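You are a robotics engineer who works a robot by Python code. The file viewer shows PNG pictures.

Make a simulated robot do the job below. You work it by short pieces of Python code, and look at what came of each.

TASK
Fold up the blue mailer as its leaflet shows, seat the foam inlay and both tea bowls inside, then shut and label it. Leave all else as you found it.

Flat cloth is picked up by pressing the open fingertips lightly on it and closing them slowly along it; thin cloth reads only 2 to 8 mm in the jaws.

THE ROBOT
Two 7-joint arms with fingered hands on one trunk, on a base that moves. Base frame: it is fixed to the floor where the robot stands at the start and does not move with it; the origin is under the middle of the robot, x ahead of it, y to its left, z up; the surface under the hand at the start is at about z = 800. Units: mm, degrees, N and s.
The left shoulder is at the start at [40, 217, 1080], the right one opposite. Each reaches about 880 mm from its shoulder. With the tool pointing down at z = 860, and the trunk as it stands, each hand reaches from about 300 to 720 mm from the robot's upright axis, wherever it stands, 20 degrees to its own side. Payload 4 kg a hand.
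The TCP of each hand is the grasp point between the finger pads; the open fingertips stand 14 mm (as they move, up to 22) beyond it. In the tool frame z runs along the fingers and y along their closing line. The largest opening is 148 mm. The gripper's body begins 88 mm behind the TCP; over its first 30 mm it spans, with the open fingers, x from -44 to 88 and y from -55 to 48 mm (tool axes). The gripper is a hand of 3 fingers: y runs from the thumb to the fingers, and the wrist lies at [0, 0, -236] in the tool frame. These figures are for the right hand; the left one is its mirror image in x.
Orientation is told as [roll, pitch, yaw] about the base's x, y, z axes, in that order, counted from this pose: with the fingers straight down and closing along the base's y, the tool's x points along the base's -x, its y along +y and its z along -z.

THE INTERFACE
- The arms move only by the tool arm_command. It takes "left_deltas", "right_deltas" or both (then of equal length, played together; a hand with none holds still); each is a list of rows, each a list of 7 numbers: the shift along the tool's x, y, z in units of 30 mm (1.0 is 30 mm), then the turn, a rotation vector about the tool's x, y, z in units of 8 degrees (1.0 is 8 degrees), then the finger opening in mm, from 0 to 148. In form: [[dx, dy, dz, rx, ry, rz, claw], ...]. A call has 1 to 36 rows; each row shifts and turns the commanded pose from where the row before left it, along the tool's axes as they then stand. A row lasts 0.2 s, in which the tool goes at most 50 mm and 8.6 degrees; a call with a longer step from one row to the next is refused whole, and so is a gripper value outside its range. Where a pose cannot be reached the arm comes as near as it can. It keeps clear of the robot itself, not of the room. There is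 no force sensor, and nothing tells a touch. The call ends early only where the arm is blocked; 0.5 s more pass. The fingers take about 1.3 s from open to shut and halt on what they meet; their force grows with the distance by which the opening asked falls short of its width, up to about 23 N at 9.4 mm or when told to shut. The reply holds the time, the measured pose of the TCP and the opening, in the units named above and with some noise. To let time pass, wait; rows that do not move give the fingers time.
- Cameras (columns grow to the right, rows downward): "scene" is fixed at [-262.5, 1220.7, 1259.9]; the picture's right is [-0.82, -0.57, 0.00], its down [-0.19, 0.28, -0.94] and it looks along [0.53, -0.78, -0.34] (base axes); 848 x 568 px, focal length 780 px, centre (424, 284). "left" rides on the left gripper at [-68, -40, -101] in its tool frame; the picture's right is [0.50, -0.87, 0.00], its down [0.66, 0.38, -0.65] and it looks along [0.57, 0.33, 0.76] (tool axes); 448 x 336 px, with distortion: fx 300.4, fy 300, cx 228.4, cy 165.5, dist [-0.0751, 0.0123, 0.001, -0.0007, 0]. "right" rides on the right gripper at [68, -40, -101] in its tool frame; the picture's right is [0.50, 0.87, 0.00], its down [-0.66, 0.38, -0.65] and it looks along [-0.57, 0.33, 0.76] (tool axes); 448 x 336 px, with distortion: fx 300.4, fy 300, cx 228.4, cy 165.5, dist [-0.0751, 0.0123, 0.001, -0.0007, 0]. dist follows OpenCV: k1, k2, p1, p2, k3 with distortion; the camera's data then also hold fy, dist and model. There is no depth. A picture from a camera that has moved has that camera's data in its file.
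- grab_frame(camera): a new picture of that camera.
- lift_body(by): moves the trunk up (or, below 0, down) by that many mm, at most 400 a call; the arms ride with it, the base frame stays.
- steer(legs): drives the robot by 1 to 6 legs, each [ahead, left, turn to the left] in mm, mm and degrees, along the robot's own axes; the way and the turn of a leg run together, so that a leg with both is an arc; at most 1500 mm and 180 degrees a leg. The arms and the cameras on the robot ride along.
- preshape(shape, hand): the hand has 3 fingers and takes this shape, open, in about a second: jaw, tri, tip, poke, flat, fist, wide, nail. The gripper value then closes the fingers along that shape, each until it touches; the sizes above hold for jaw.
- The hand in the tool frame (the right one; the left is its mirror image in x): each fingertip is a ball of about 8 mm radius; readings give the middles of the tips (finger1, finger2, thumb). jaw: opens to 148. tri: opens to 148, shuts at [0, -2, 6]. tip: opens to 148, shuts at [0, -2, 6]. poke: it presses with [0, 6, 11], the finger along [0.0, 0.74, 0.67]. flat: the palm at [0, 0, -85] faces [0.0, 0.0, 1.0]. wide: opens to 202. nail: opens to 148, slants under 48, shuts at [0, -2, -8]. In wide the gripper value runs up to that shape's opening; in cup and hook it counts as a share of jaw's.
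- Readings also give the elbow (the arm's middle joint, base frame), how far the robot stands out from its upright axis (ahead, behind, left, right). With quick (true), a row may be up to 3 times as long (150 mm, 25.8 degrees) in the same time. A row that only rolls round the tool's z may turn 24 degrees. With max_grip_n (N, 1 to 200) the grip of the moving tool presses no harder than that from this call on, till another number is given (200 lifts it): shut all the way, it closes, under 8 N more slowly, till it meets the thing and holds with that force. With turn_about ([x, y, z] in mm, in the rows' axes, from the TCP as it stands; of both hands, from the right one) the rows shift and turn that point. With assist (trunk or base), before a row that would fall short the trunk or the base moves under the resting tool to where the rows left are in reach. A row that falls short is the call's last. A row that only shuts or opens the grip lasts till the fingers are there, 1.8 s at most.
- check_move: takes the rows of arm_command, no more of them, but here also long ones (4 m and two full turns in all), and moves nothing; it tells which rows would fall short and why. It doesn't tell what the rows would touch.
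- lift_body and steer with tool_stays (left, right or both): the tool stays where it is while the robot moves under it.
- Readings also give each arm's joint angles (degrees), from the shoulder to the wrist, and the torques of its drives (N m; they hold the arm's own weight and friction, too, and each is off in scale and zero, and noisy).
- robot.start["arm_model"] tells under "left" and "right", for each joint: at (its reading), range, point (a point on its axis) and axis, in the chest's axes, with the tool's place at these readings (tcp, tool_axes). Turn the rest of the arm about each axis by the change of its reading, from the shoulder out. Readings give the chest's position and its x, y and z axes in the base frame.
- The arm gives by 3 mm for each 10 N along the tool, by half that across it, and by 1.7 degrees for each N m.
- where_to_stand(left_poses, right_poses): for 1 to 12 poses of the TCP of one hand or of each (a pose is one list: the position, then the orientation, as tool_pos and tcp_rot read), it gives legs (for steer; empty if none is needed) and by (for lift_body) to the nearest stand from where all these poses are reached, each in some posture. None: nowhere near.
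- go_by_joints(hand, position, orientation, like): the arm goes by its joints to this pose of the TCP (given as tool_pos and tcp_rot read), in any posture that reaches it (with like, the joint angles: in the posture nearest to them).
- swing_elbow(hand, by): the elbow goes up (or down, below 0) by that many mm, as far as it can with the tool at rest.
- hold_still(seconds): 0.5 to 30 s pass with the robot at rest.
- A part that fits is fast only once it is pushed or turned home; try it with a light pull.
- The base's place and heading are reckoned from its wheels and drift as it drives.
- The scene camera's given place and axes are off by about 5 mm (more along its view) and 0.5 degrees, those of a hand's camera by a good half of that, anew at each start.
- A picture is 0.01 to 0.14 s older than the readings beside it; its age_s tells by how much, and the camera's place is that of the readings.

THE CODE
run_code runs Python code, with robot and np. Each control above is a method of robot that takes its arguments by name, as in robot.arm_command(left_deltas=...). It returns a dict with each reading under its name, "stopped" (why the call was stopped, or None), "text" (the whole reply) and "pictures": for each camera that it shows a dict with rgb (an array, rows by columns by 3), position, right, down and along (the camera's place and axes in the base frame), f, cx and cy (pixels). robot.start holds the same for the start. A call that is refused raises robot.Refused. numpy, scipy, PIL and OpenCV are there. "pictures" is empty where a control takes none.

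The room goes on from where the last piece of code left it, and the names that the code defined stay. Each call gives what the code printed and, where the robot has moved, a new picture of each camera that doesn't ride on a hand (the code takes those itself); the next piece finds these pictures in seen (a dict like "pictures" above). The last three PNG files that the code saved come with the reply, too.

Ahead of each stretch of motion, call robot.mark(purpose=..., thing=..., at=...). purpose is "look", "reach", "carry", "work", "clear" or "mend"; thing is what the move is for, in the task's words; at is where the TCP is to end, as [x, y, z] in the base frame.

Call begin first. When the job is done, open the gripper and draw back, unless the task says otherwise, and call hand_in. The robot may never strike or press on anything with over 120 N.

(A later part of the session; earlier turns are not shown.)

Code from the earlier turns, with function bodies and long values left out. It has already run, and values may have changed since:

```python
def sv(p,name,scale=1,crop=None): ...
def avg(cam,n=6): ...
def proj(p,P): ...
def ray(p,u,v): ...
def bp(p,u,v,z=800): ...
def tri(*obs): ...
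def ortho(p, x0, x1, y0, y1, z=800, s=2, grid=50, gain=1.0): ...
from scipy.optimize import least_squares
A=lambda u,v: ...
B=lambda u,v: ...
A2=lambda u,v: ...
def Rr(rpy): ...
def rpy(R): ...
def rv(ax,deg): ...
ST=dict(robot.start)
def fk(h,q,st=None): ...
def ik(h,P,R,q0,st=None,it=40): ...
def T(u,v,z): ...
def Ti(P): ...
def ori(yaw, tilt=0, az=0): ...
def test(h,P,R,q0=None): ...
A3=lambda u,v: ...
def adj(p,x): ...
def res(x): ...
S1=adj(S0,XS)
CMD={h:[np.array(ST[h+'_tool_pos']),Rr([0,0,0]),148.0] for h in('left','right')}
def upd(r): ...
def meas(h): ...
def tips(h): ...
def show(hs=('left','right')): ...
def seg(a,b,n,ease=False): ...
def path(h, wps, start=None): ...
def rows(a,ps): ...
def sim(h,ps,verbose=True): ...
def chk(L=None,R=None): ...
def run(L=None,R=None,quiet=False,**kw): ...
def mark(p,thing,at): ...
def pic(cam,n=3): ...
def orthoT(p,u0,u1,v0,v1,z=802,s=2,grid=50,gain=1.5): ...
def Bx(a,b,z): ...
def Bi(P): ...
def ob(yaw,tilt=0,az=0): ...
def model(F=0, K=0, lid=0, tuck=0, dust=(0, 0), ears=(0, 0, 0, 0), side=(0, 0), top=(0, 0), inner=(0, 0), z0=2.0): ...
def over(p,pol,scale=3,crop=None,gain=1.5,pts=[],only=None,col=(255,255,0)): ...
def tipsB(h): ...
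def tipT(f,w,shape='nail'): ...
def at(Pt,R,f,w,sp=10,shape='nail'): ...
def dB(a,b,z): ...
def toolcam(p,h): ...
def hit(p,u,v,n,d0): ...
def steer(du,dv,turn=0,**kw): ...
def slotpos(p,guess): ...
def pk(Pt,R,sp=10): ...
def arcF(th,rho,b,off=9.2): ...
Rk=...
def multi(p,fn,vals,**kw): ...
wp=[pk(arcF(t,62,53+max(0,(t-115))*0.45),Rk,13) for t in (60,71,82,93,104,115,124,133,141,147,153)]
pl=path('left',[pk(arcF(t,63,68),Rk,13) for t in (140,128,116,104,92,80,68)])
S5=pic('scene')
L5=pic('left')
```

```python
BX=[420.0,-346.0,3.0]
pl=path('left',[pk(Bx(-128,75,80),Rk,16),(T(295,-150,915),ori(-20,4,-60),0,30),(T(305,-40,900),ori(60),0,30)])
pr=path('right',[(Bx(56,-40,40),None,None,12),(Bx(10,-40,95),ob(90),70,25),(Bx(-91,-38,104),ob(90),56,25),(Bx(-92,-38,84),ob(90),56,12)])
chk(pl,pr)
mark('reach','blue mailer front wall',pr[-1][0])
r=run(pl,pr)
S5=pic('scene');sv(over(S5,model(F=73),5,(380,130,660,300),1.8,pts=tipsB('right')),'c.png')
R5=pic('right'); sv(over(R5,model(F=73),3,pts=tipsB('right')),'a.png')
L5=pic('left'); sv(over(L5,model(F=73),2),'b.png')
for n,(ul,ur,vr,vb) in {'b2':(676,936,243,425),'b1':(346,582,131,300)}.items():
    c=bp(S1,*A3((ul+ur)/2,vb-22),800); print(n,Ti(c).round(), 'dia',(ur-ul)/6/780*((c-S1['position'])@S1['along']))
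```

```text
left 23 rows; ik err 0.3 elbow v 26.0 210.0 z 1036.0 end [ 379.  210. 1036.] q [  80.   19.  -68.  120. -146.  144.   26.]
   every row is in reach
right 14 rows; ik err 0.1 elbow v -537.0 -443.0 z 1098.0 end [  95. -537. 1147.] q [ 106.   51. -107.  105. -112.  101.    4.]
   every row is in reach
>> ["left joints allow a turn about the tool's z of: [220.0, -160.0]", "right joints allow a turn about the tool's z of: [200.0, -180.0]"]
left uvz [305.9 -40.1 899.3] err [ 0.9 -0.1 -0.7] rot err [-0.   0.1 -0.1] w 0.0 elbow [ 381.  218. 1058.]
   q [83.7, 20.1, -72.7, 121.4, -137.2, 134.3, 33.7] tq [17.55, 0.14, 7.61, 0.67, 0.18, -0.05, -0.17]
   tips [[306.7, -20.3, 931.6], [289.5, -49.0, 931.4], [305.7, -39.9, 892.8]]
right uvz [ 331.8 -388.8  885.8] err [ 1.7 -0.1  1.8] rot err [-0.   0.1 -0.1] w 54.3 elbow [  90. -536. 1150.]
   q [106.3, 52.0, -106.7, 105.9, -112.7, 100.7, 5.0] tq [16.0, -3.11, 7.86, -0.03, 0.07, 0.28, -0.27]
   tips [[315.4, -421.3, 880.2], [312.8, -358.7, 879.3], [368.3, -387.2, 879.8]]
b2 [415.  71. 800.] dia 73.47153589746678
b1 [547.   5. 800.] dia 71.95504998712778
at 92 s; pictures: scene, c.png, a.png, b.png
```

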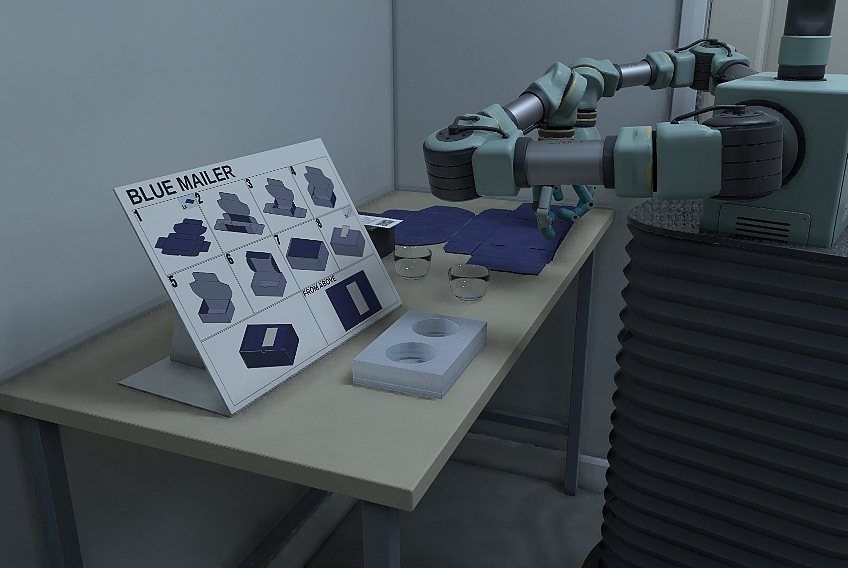

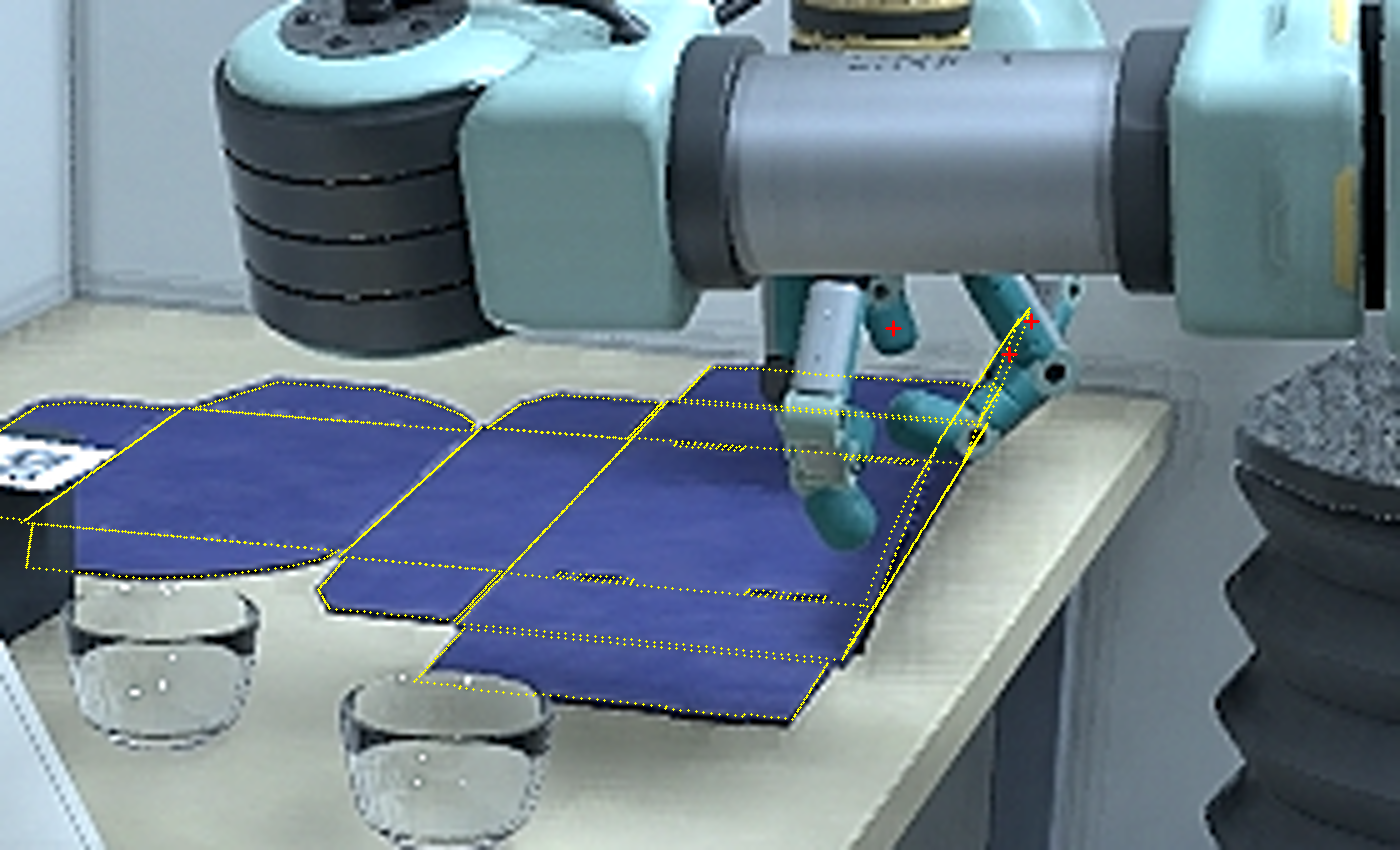

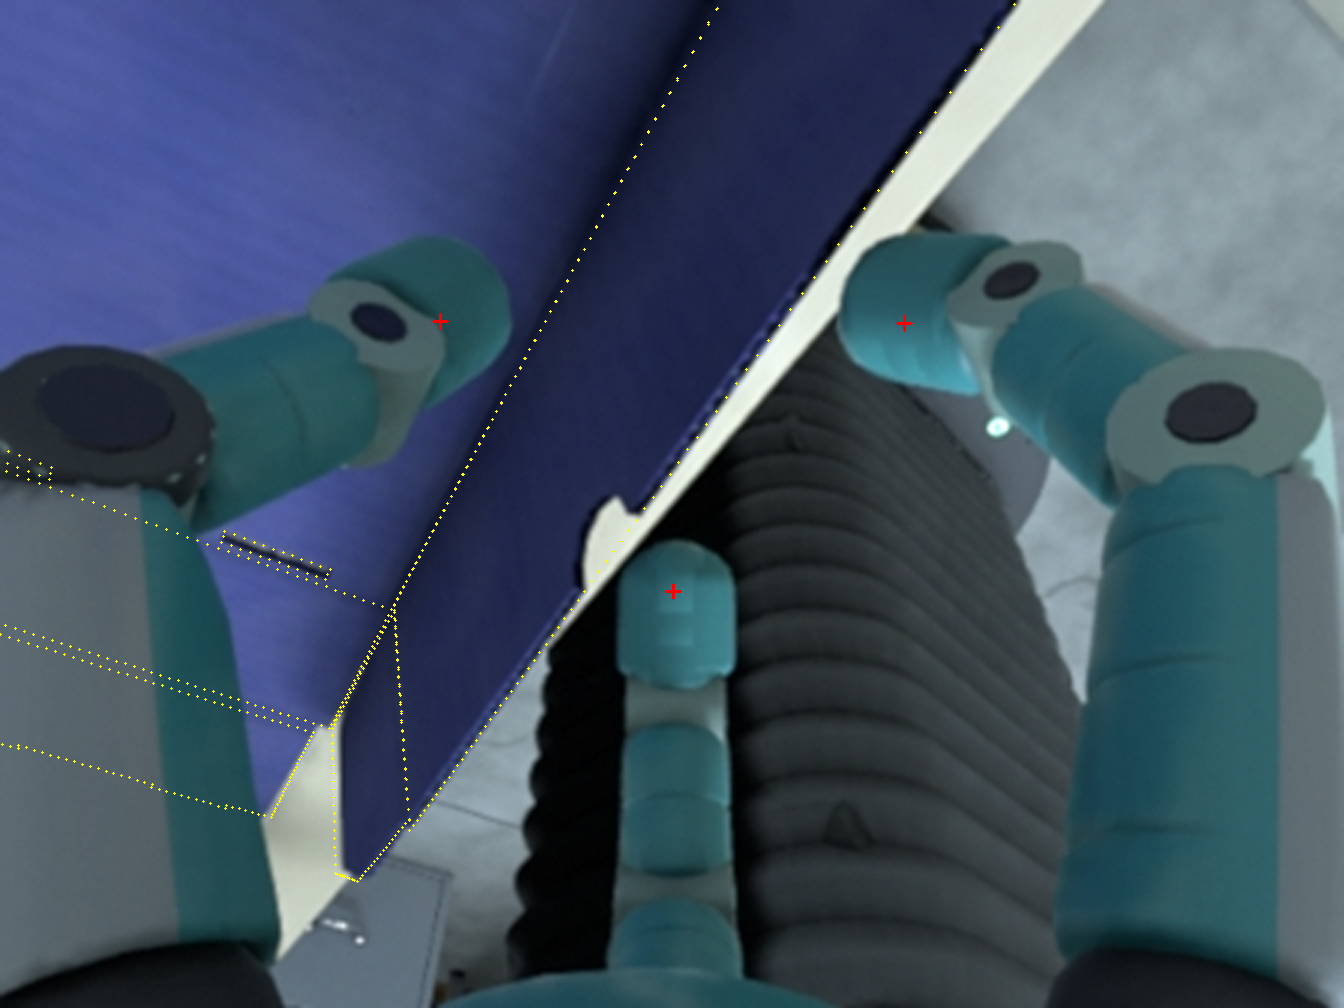

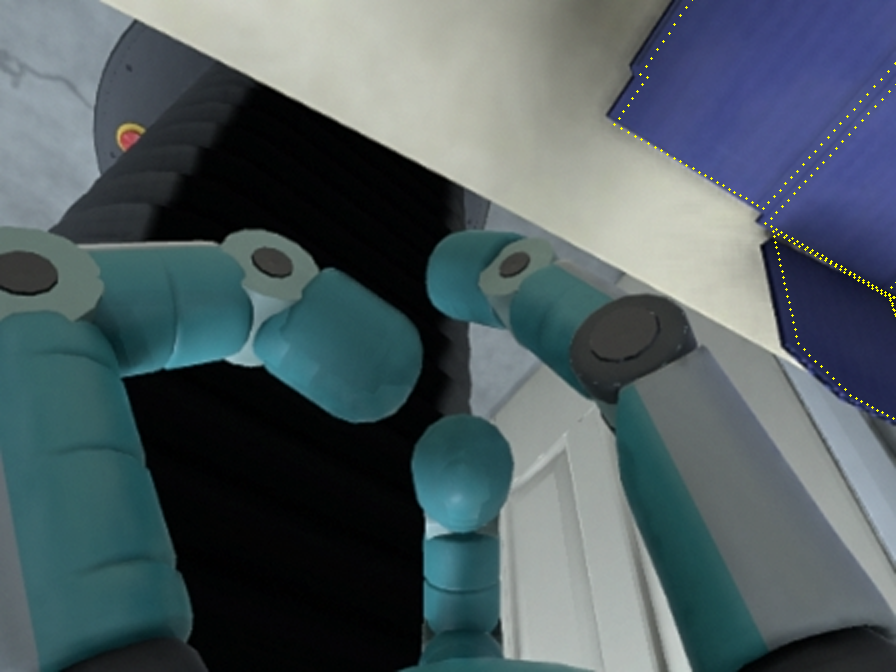

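```python
mark('reach','blue mailer front wall',Bx(-94,-38,54))
r=robot.preshape(shape='jaw',hand='left'); upd(r); CMD['left'][2]=148.0
pr=path('right',[(Bx(-94,-38,54),None,None,10)])
pr+=[[pr[-1][0],pr[-1][1],0.0]]
r=run(R=pr)
def moved(bx,fn):
    global BX
    old=BX; BX=bx; out=fn(); BX=old; return out
g=lambda:(Bx(-94,-38,54),ob(90),0.0,14)
pr=path('right',[moved([372,-338,1.8],g),moved([317,-274,0],g)])
chk(R=pr)
R5=pic('right'); sv(over(R5,model(F=73),2,pts=tipsB('right')),'a.png')
```

```text
>> ["right joints allow a turn about the tool's z of: [200.0, -180.0]"]
right uvz [ 328.7 -389.5  855.1] err [ 0.6 -0.7  1.1] rot err [-0.   0.1 -0.1] w 0.5 elbow [  95. -542. 1132.]
   q [102.6, 52.4, -107.0, 106.6, -114.3, 97.4, 7.1] tq [15.96, -2.84, 7.7, -0.15, 0.08, 0.18, -0.38]
   tips [[324.2, -396.2, 847.0], [323.3, -381.6, 847.8], [340.5, -388.5, 849.3]]
right 11 rows; ik err 0.3 elbow v -556.0 -545.0 z 1126.0 end [  81. -550. 1126.] q [ 101.   55. -104.  134. -119.   99.   35.]
   every row is in reach
at 96 s; pictures: scene, a.png
```

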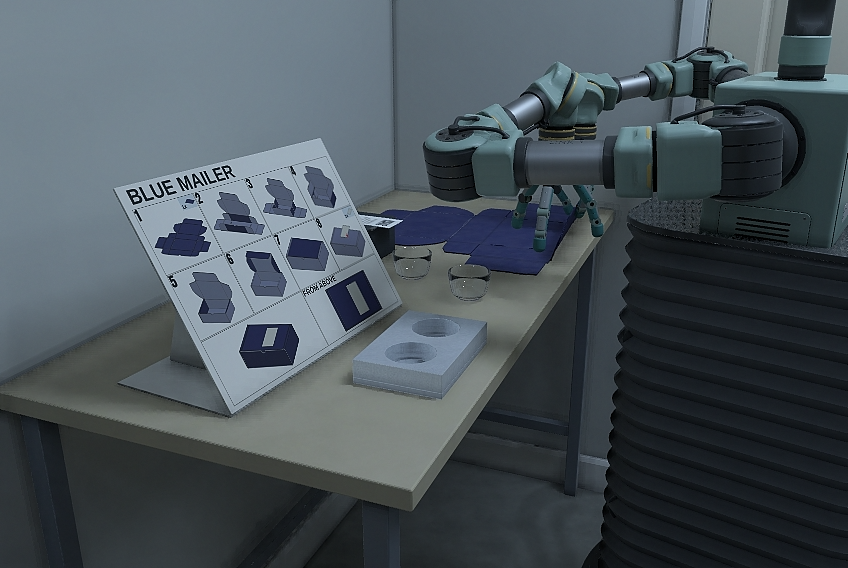

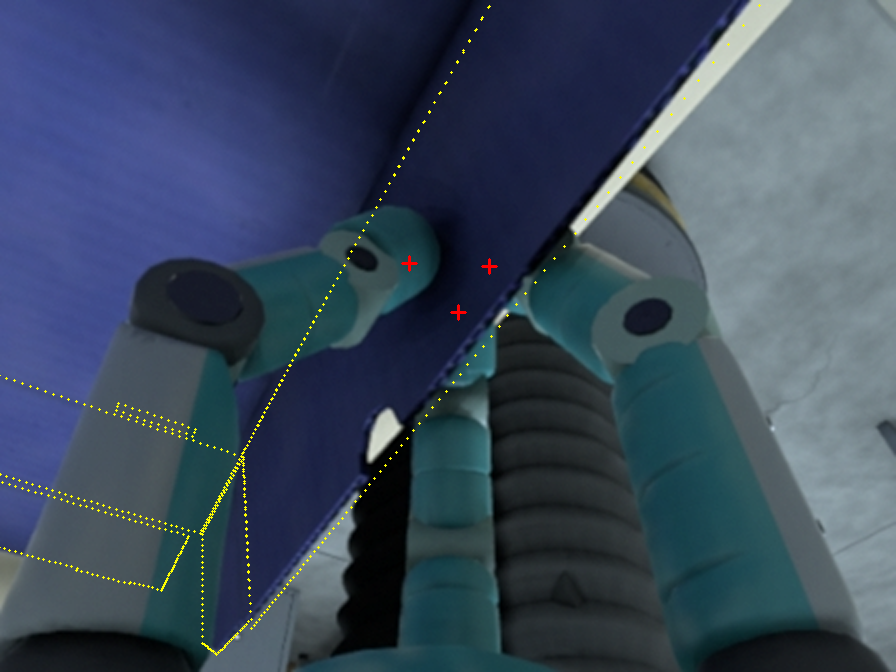

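```python
print(ST['stands out'],ST['right_elbow'],ST['robot x, y, heading'])
rad=ST['stands out'][3]-(ST['robot x, y, heading'][1]-ST['right_elbow'][1]); print('elbow radius',rad)
if rad<58:
    mark('carry','blue mailer',pr[-1][0])
    pl=path('left',[(T(309,-39,885),None,104,10)])
    r=run(pl,pr)
    BX=[317,-274,0]
    S5=pic('scene');sv(over(S5,model(F=73),5,(380,130,660,300),1.8,pts=tipsB('right')),'c.png')
    R5=pic('right'); sv(over(R5,model(F=73),2,pts=tipsB('right')),'a.png')
    L5=pic('left'); sv(over(L5,model(F=73),2),'b.png')
```

```text
[558.0, 276.0, 381.0, 564.0] [214.2, -506.6, 1131.5] [-68.5, -12.5, 0.0]
elbow radius 69.89999999999998
at 96 s; pictures: none, as the robot has not moved
```

```python
mark('carry','blue mailer',pr[-1][0])
r=robot.swing_elbow(hand='right',by=85); upd(r); show(['right'])
if sim('right',pr)<2 and Ti(ST['right_elbow'])[1]>-525:
    pl=path('left',[(T(309,-39,885),None,104,10)])
    r=run(pl,pr)
    BX=[317,-274,0]
    S5=pic('scene');sv(over(S5,model(F=73),5,(380,130,660,300),1.8,pts=tipsB('right')),'c.png')
    R5=pic('right'); sv(over(R5,model(F=73),2,pts=tipsB('right')),'a.png')
    L5=pic('left'); sv(over(L5,model(F=73),2),'b.png')
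```

```text
right uvz [ 329.  -389.3  855.3] err [ 0.8 -0.4  1.3] rot err [ 0.   0.  -0.1] w 2.3 elbow [ 104. -508. 1218.]
   q [122.7, 43.8, -138.3, 106.7, -92.8, 72.2, 12.6] tq [16.23, -5.61, 6.11, -1.01, 0.22, 0.11, -0.31]
   tips [[326.0, -393.2, 849.8], [324.7, -383.6, 849.8], [338.0, -388.8, 850.2]]
right 11 rows; ik err 0.3 elbow v -524.0 -513.0 z 1218.0 end [  90. -514. 1229.] q [ 126.   46. -138.  134. -104.   70.   45.]
>> ["left joints allow a turn about the tool's z of: [220.0, -160.0]", "right joints allow a turn about the tool's z of: [140.0, -210.0]"]
left uvz [310.6 -38.5 883.6] err [ 1.6  0.5 -1.4] rot err [-0.1  0.1 -0.1] w 104.2 elbow [ 381.  223. 1047.]
   q [83.2, 20.7, -73.3, 121.0, -137.6, 133.5, 33.1] tq [16.7, 0.8, 7.45, 0.56, 0.15, -0.13, -0.06]
   tips [[310.7, 21.0, 877.3], [258.7, -68.2, 877.5], [361.9, -68.0, 878.8]]
right uvz [ 224.9 -312.1  855.2] err [ 1.9 -0.1  1.2] rot err [ 0.  -0.3  0.1] w 2.3 elbow [  80. -532. 1185.]
   q [119.1, 51.3, -123.9, 135.0, -108.9, 83.3, 40.5] tq [12.09, -4.87, 6.55, 0.11, 0.26, 0.15, -0.38]
   tips [[221.7, -315.9, 849.7], [222.2, -306.1, 850.4], [233.9, -312.1, 850.1]]
at 100 s; pictures: scene, c.png, a.png, b.png
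```

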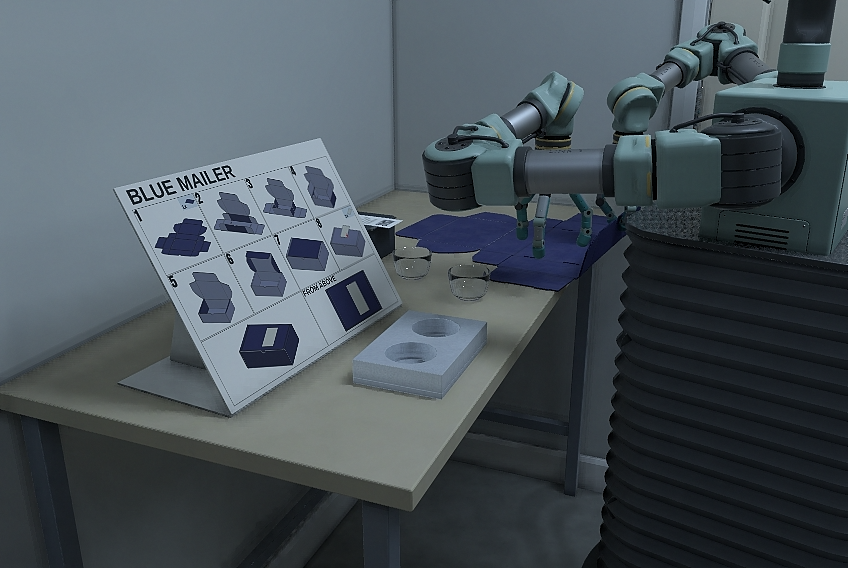

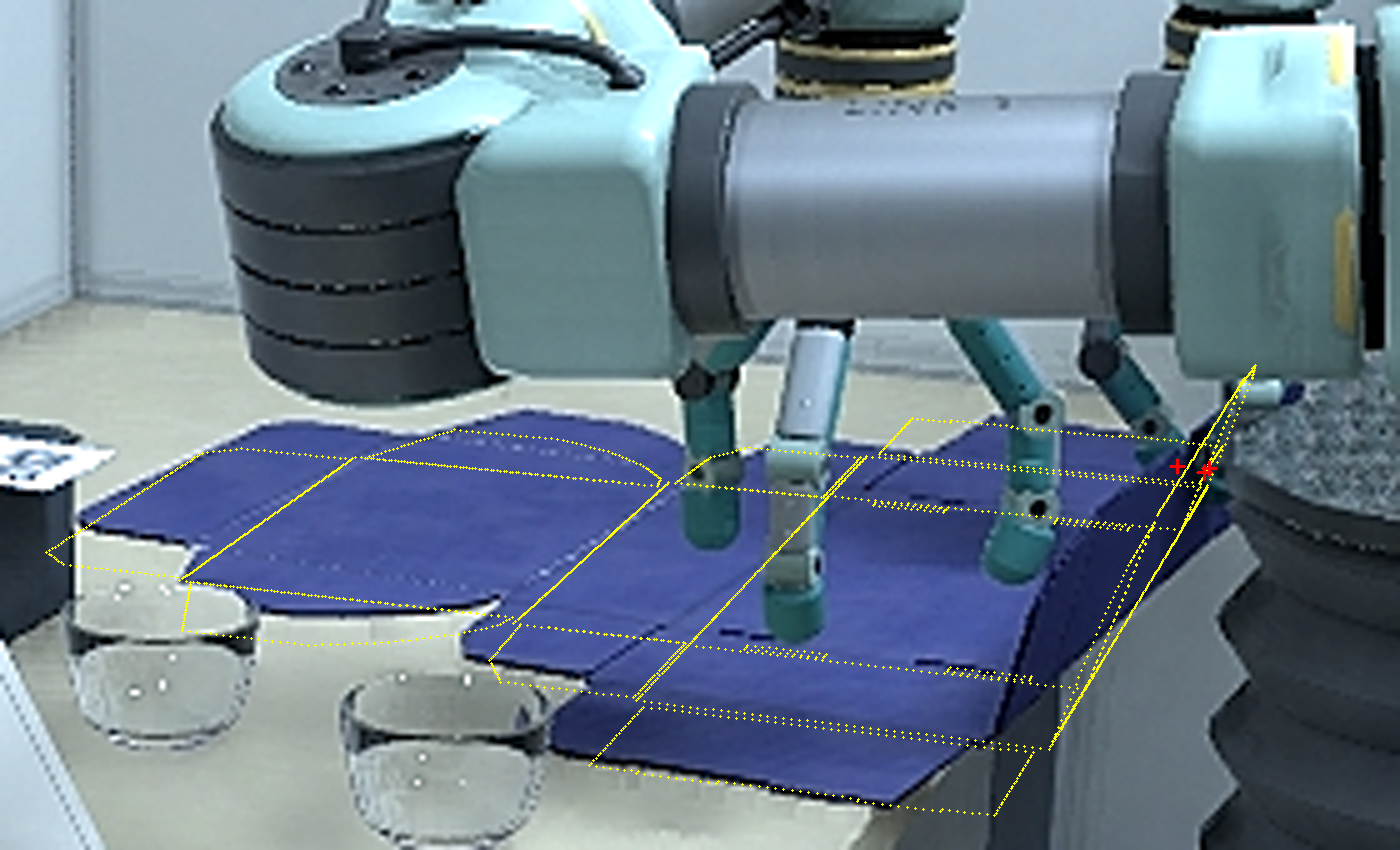

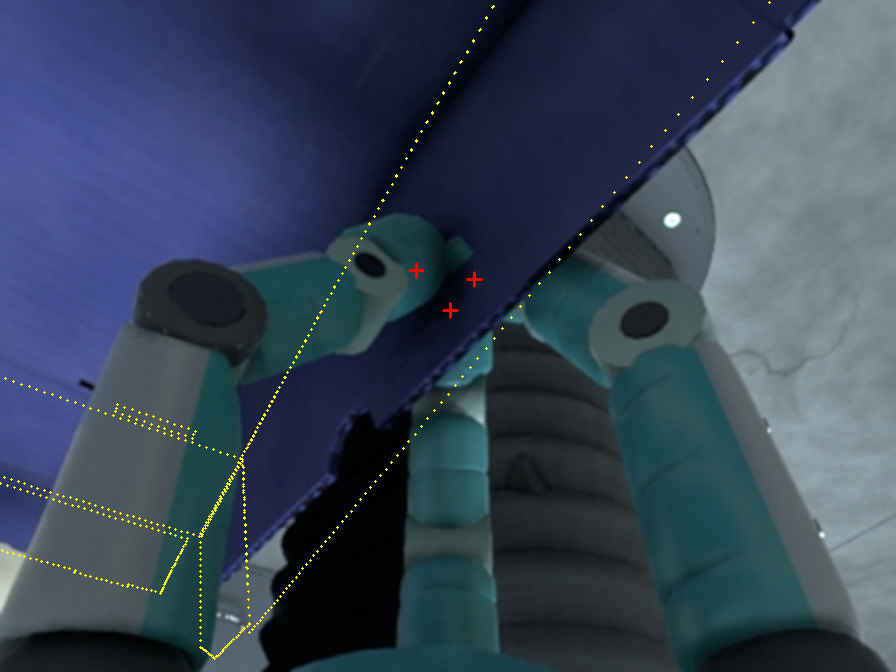

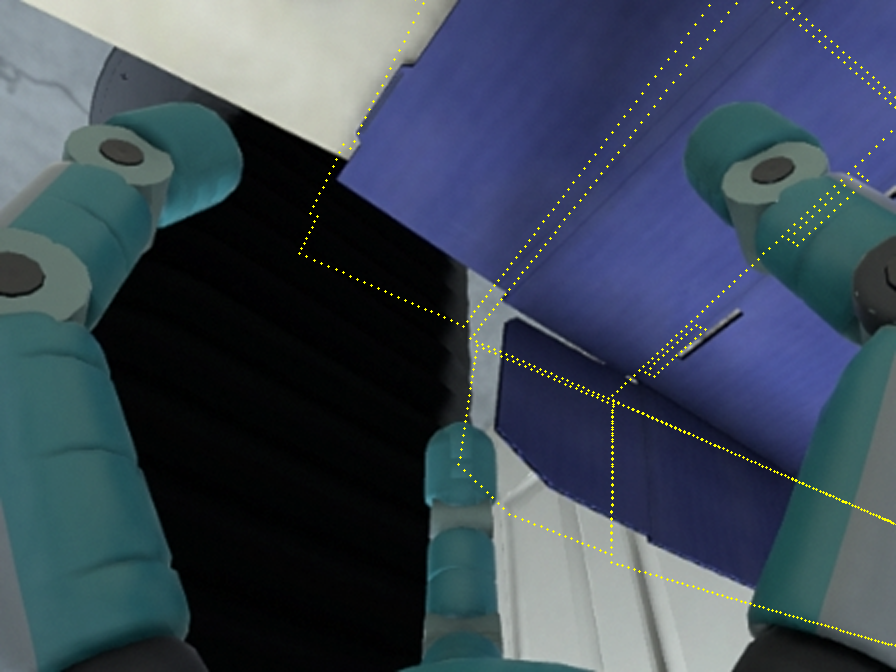

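```python
def fitbox(obs,x0=None):
    global BX
    old=list(BX)
    def res(x):
        global BX
        BX=list(x); r=[]
        for p,u,v,X in obs:
            P=Bx(*X); d=(P-p['position'])@p['along']
            r+=list((proj(p,P)-[u,v])*d/p['f']*(0.5 if 'dist' not in p else 1))
        return r
    o=least_squares(res,x0 or old); print('fit',o.x.round(1),'res',np.round(o.fun,1)); BX=[float(v) for v in o.x]
Z=lambda p,u,v,s=5,o=(380,130):(p,o[0]+u/s,o[1]+v/s)
fitbox([(L5,338/2,180/2,(-72,265,2)),(L5,712/2,335/2,(-39.5,110.5,2)),(L5,634/2,381/2,(-77.5,114,2)),
 (*Z(S5,890,806),(-72,265,1)),(*Z(S5,80,525),(355,99,1)),(*Z(S5,498,597),(149,108,1)),(*Z(S5,462,634),(130,185,1))])
sv(over(S5,model(F=73),5,(380,130,660,300),1.8,pts=tipsB('right')),'c.png'); sv(over(L5,model(F=73),2),'b.png')
```

```text
fit [ 318.3 -283.1   -7.3] res [ 1.5 -0.3 -0.9 -1.3  0.4 -0.5  0.4 -0.4  0.1  0.6  1.5  0.4  0.6  4.4]
at 100 s; pictures: c.png, b.png
```

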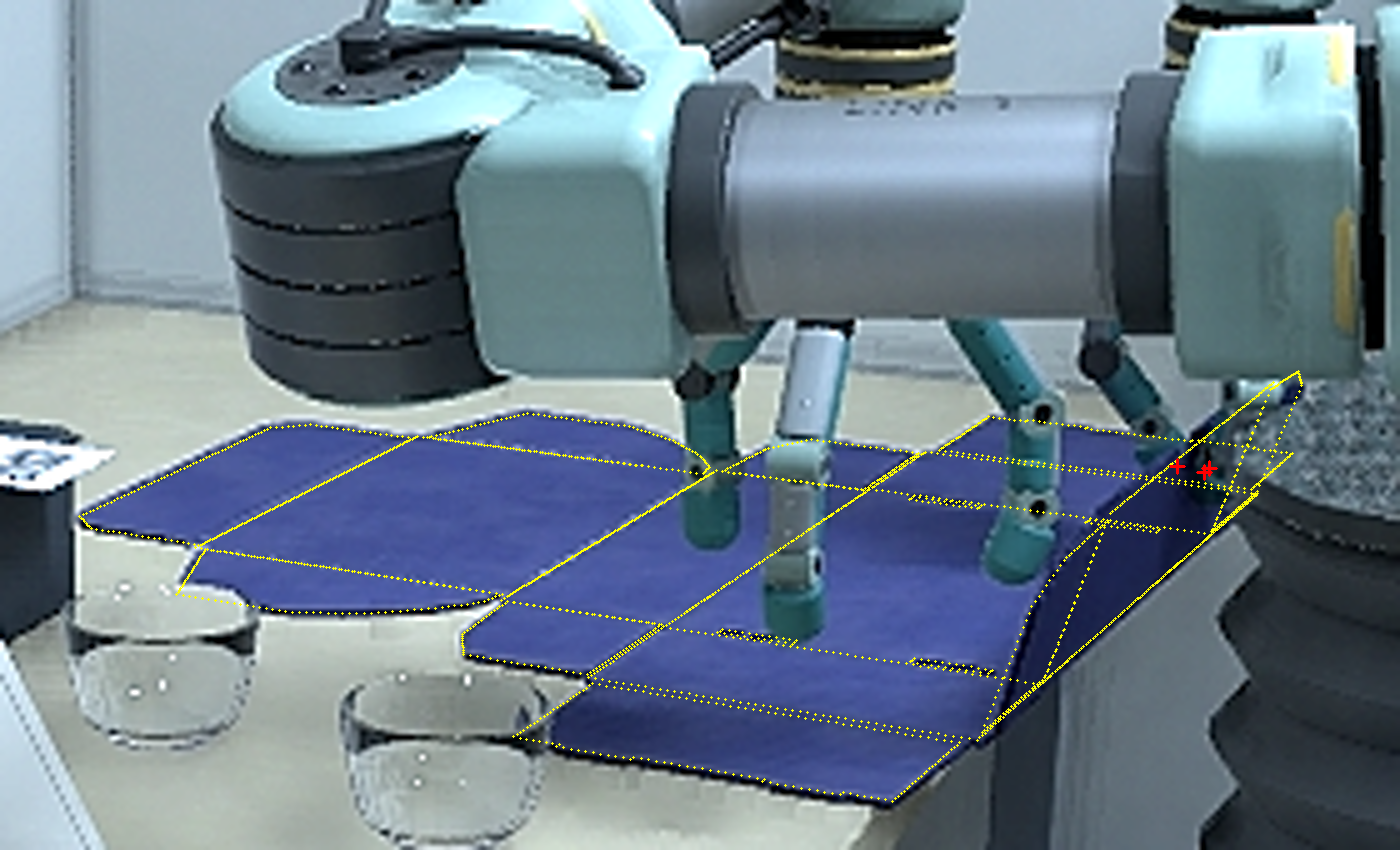

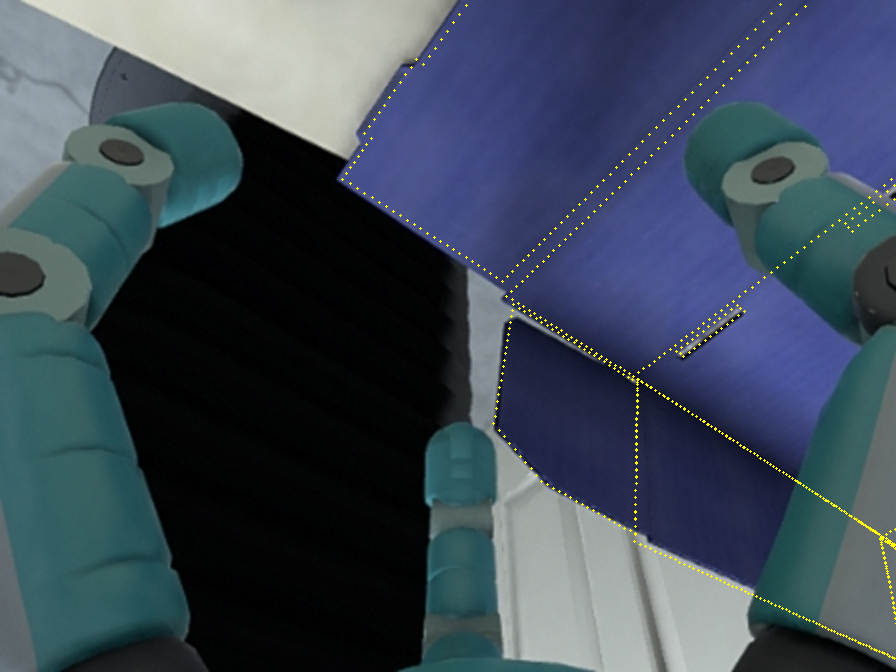

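```python
pr=path('right',[(CMD['right'][0]+T(0,-3,0),rv([0,0,1],9)@CMD['right'][1],0,4)])
mark('carry','blue mailer',pr[-1][0])
r=run(R=pr)
BX=[317,-275,0]
S5=pic('scene');sv(over(S5,model(F=73),5,(380,130,660,300),1.8,pts=tipsB('right')),'c.png')
L5=pic('left'); sv(over(L5,model(F=73),2),'b.png')
```

```text
>> ["right joints allow a turn about the tool's z of: [150.0, -200.0]"]
right uvz [ 223.2 -314.1  855.8] err [0.2 0.9 1.8] rot err [ 0.  -0.1 -0.4] w 2.3 elbow [  77. -535. 1185.]
   q [119.6, 51.4, -124.6, 134.7, -108.5, 82.9, 31.5] tq [13.38, -4.6, 5.9, 0.58, 0.2, 0.18, -0.44]
   tips [[219.1, -317.4, 849.7], [219.1, -307.7, 850.9], [233.2, -312.3, 850.2]]
at 101 s; pictures: scene, c.png, b.png
```

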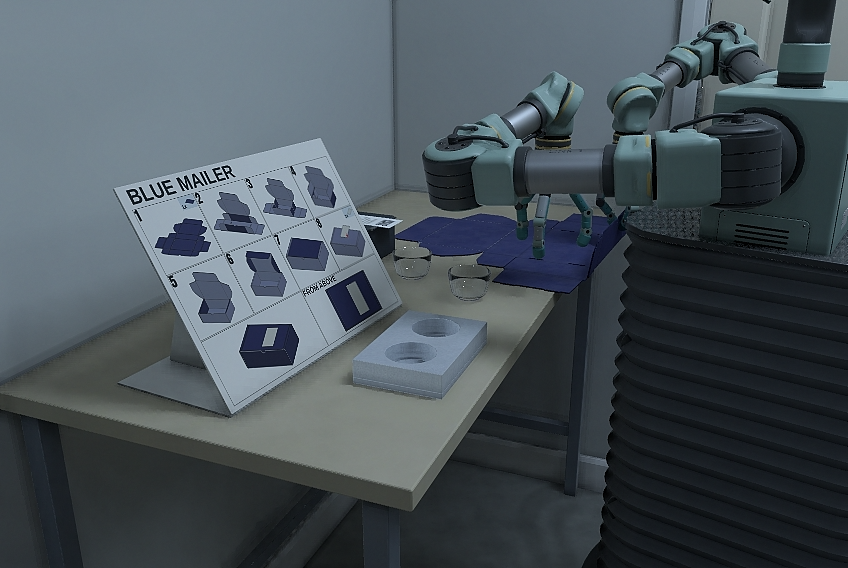

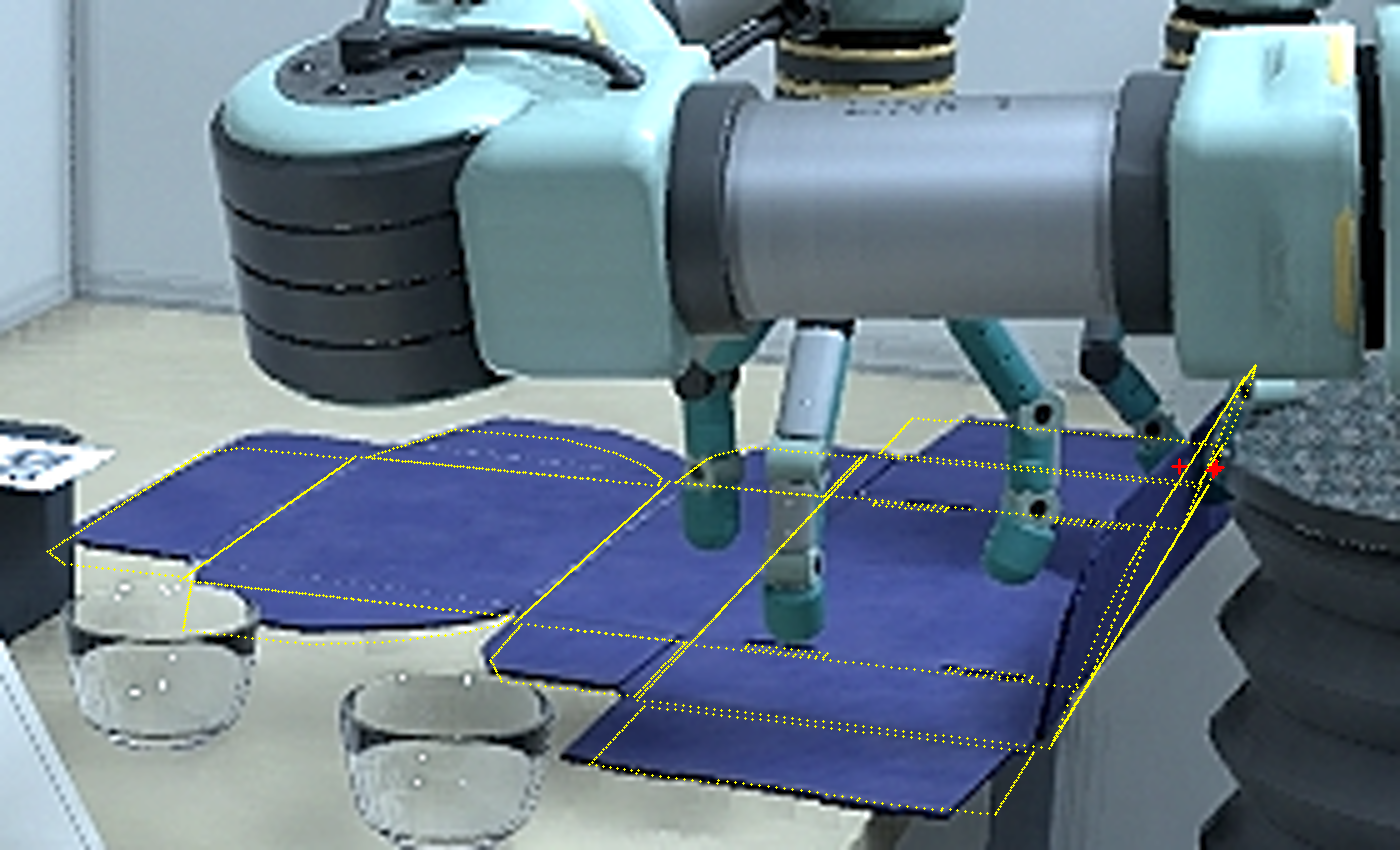

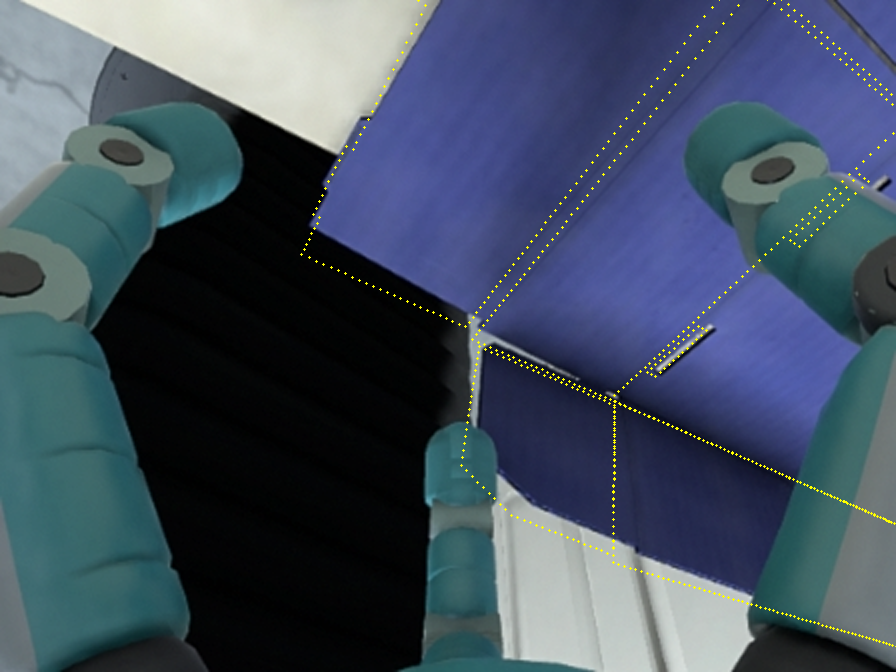

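```python
pr=path('right',[(CMD['right'][0]+T(2,-2,1),rv([0,0,1],6)@CMD['right'][1],0,4)])
mark('carry','blue mailer',pr[-1][0])
r=run(R=pr)
BX=[315,-274,0]
S5=pic('scene');sv(over(S5,model(F=73),5,(380,130,660,300),1.8,pts=tipsB('right')),'c.png')
L5=pic('left'); sv(over(L5,model(F=73),2),'b.png')
```

```text
>> ["right joints allow a turn about the tool's z of: [150.0, -200.0]"]
right uvz [ 226.3 -315.9  857.5] err [1.3 1.1 2.5] rot err [ 0.  -0.1 -0.2] w 2.3 elbow [  75. -535. 1185.]
   q [120.0, 51.5, -125.1, 134.1, -108.0, 82.6, 24.5] tq [12.5, -5.61, 6.09, -0.83, -0.02, 0.07, -0.44]
   tips [[222.7, -319.7, 851.4], [222.3, -309.7, 852.3], [236.2, -313.1, 851.9]]
at 103 s; pictures: scene, c.png, b.png
```

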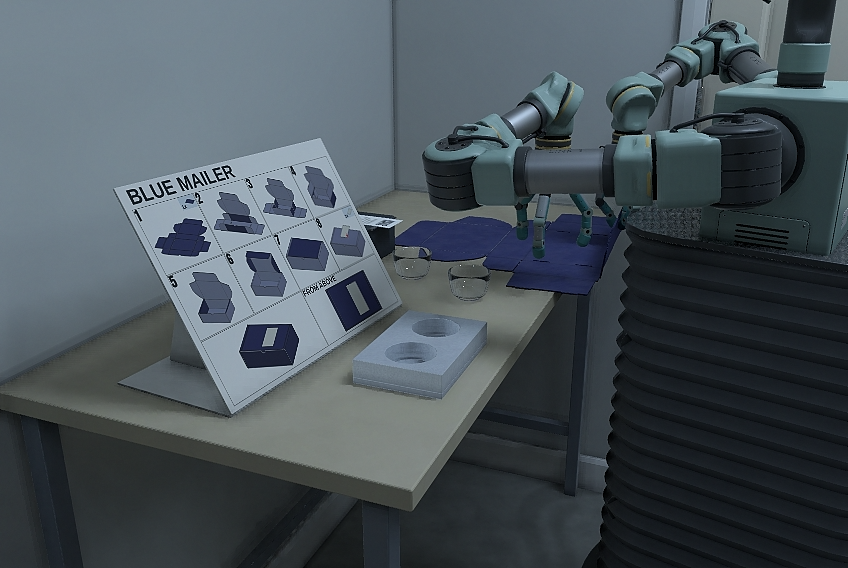

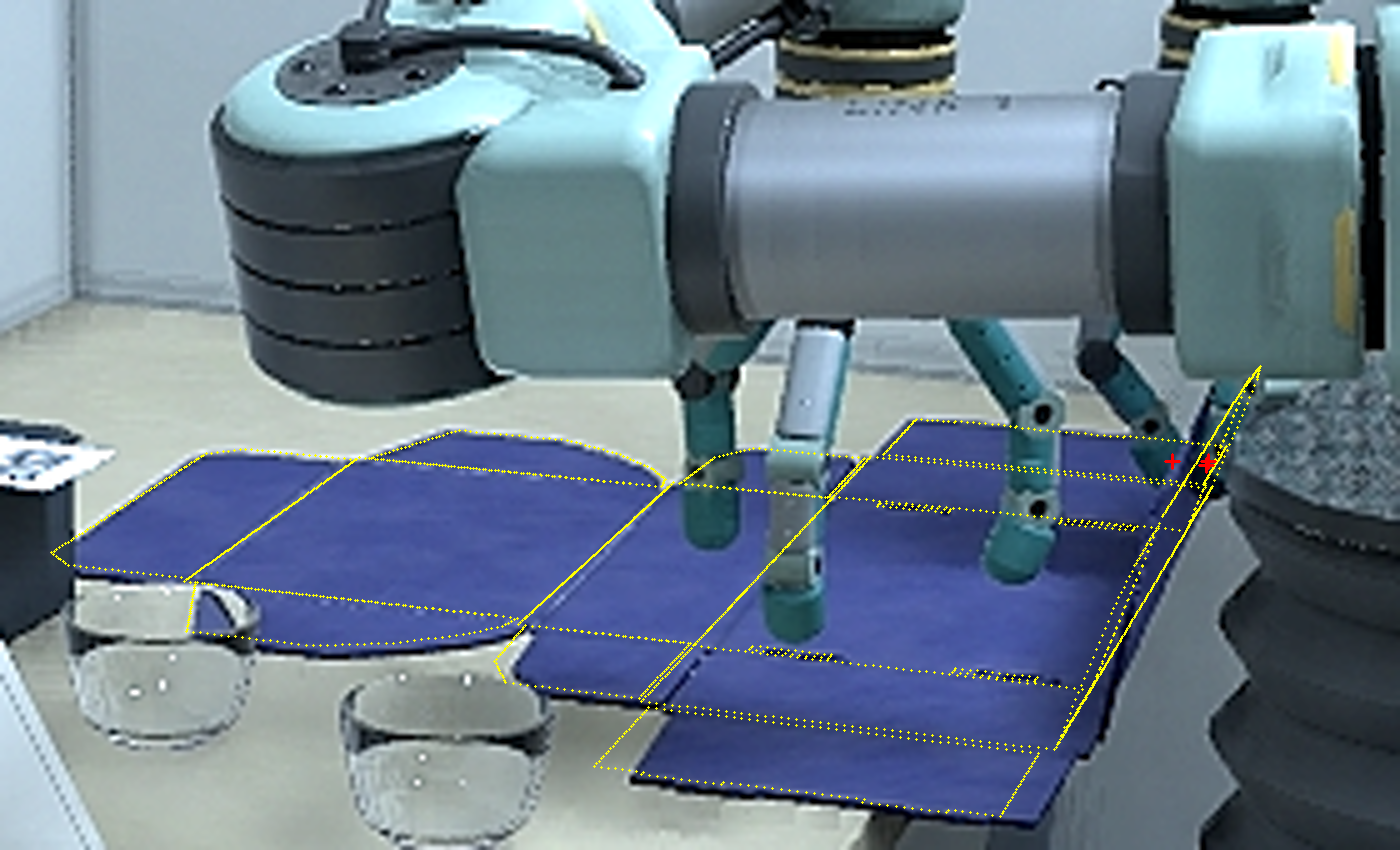

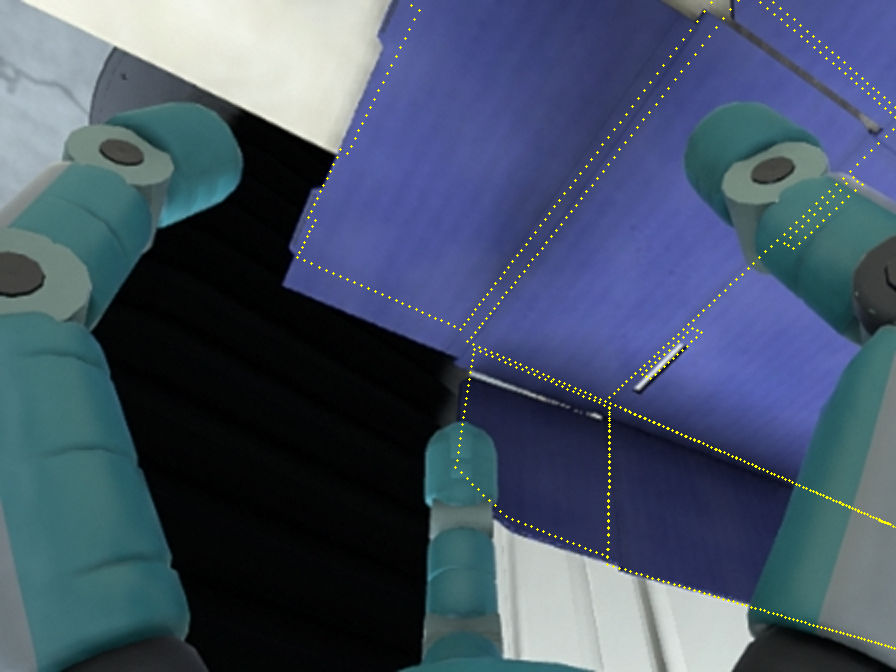

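```python
fitbox([(L5,284/2,285/2,(-72,265,2)),(L5,661/2,367/2,(-39.5,110.5,2)),(L5,600/2,416/2,(-77.5,114,2)),(L5,878/2,131/2,(77.5,114,2)),
 (*Z(S5,1036,824),(-72,265,1)),(*Z(S5,631,779),(72,265,1)),(*Z(S5,533,630),(149,108,1))])
x0,y0,h0=ST['robot x, y, heading']
def support(p,u,v):
    d=ray(p,u,v); n=np.array([-d[1],d[0]]); n/=np.linalg.norm(n); h=n@(p['position'][:2]-[x0,y0])
    if h<0: n,h=-n,-h
    print('dir',np.degrees(np.arctan2(n[1],n[0])).round(1),'h',h.round(1))
support(*Z(S5,1222,478)); support(*Z(S5,1212,745)); support(L5,469/2,390/2); support(L5,225/2,75/2)
sv(np.clip(L5['rgb']*4.0,0,255),'b.png',2)
```

```text
fit [ 312.5 -271.7    2.5] res [ 1.2  0.  -1.  -1.  -0.2 -0.8  0.   0.5  1.  -0.1 -0.4 -0.1 -0.1  0.2]
dir 20.0 h 244.8
dir 19.8 h 241.0
dir -45.5 h 236.3
dir 82.2 h 158.0
at 103 s; pictures: b.png
```

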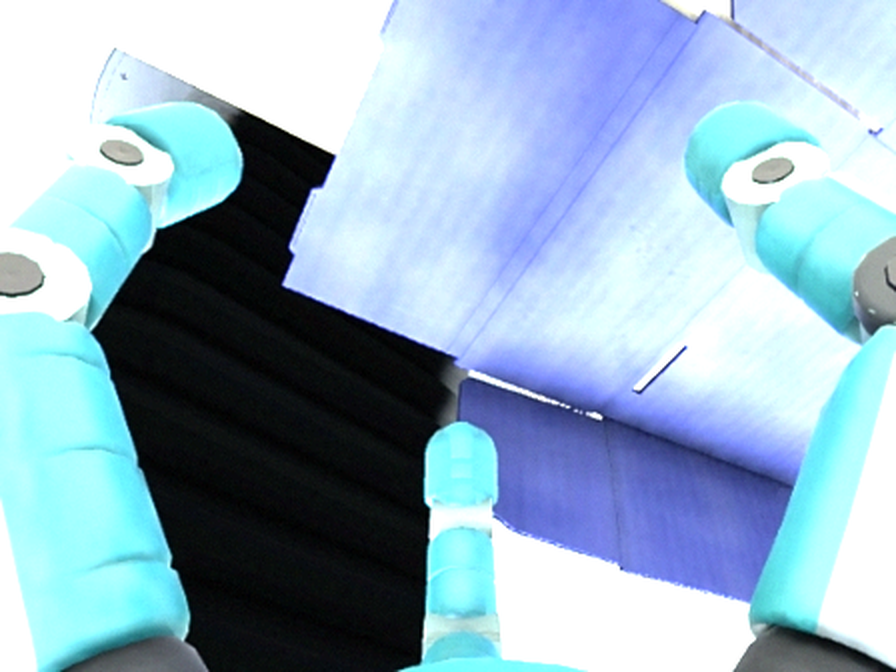

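```python
p0=CMD['right'][0]
pr=[[p0,CMD['right'][1],44.0]]+path('right',[(p0+T(-4,0,45),None,44,16),(Bx(20,-20,125),ob(92,2,0),30,30),(Bx(170,0,125),ob(90,4,0),10,32)],start=[p0,CMD['right'][1],44.0])
chk(R=pr)
mark('reach','blue mailer back wall',pr[-1][0])
r=run(R=pr)
r=steer(20,-3,31,tool_stays='both'); show()
S5=pic('scene');sv(over(S5,model(F=73),5,(380,130,660,300),1.8,pts=tipsB('right')+tipsB('left')),'c.png')
L5=pic('left'); sv(over(L5,model(F=73),2),'b.png')
```

```text
right 13 rows; ik err 0.0 elbow v -536.0 -392.0 z 1185.0 end [ 221. -392. 1202.] q [ 113.   20. -118.   73.  -92.   90.    5.]
   every row is in reach
>> ["right joints allow a turn about the tool's z of: [170.0, -170.0]"]
right uvz [ 483.8 -262.2  926.7] err [1.5 2.1 1.7] rot err [ 0.1  0.1 -0.1] w 12.7 elbow [ 217. -391. 1206.]
   q [113.1, 20.1, -117.4, 74.6, -92.2, 89.6, 5.3] tq [20.57, -1.24, 7.12, -1.67, 0.05, 0.13, -0.3]
   tips [[480.0, -269.4, 923.0], [480.9, -256.9, 922.8], [495.2, -262.4, 924.2]]
base [-52.8   2.    0. ] 31.2 None
left uvz [310.4 -37.6 883.5] err [ 1.4  1.4 -1.5] rot err [0.  0.1 0.1] w 104.2 elbow [ 288.  240. 1070.]
   q [87.6, -10.6, -80.2, 99.7, -134.7, 125.1, 18.0] tq [15.71, 0.05, 7.85, 0.55, 0.26, -0.14, -0.11]
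   tips [[310.2, 21.9, 877.4], [258.6, -67.5, 877.4], [361.8, -66.9, 878.6]]
right uvz [ 483.6 -261.6  926.1] err [1.3 2.7 1.1] rot err [0.4 0.  0.2] w 10.9 elbow [ 273. -468. 1177.]
   q [136.2, 68.4, -133.2, 110.4, -108.8, 99.3, 20.6] tq [11.43, -9.7, 8.6, -0.43, -0.03, 0.34, -0.29]
   tips [[477.4, -272.5, 920.7], [477.3, -250.4, 919.6], [497.7, -261.1, 920.7]]
at 112 s; pictures: scene, c.png, b.png
```

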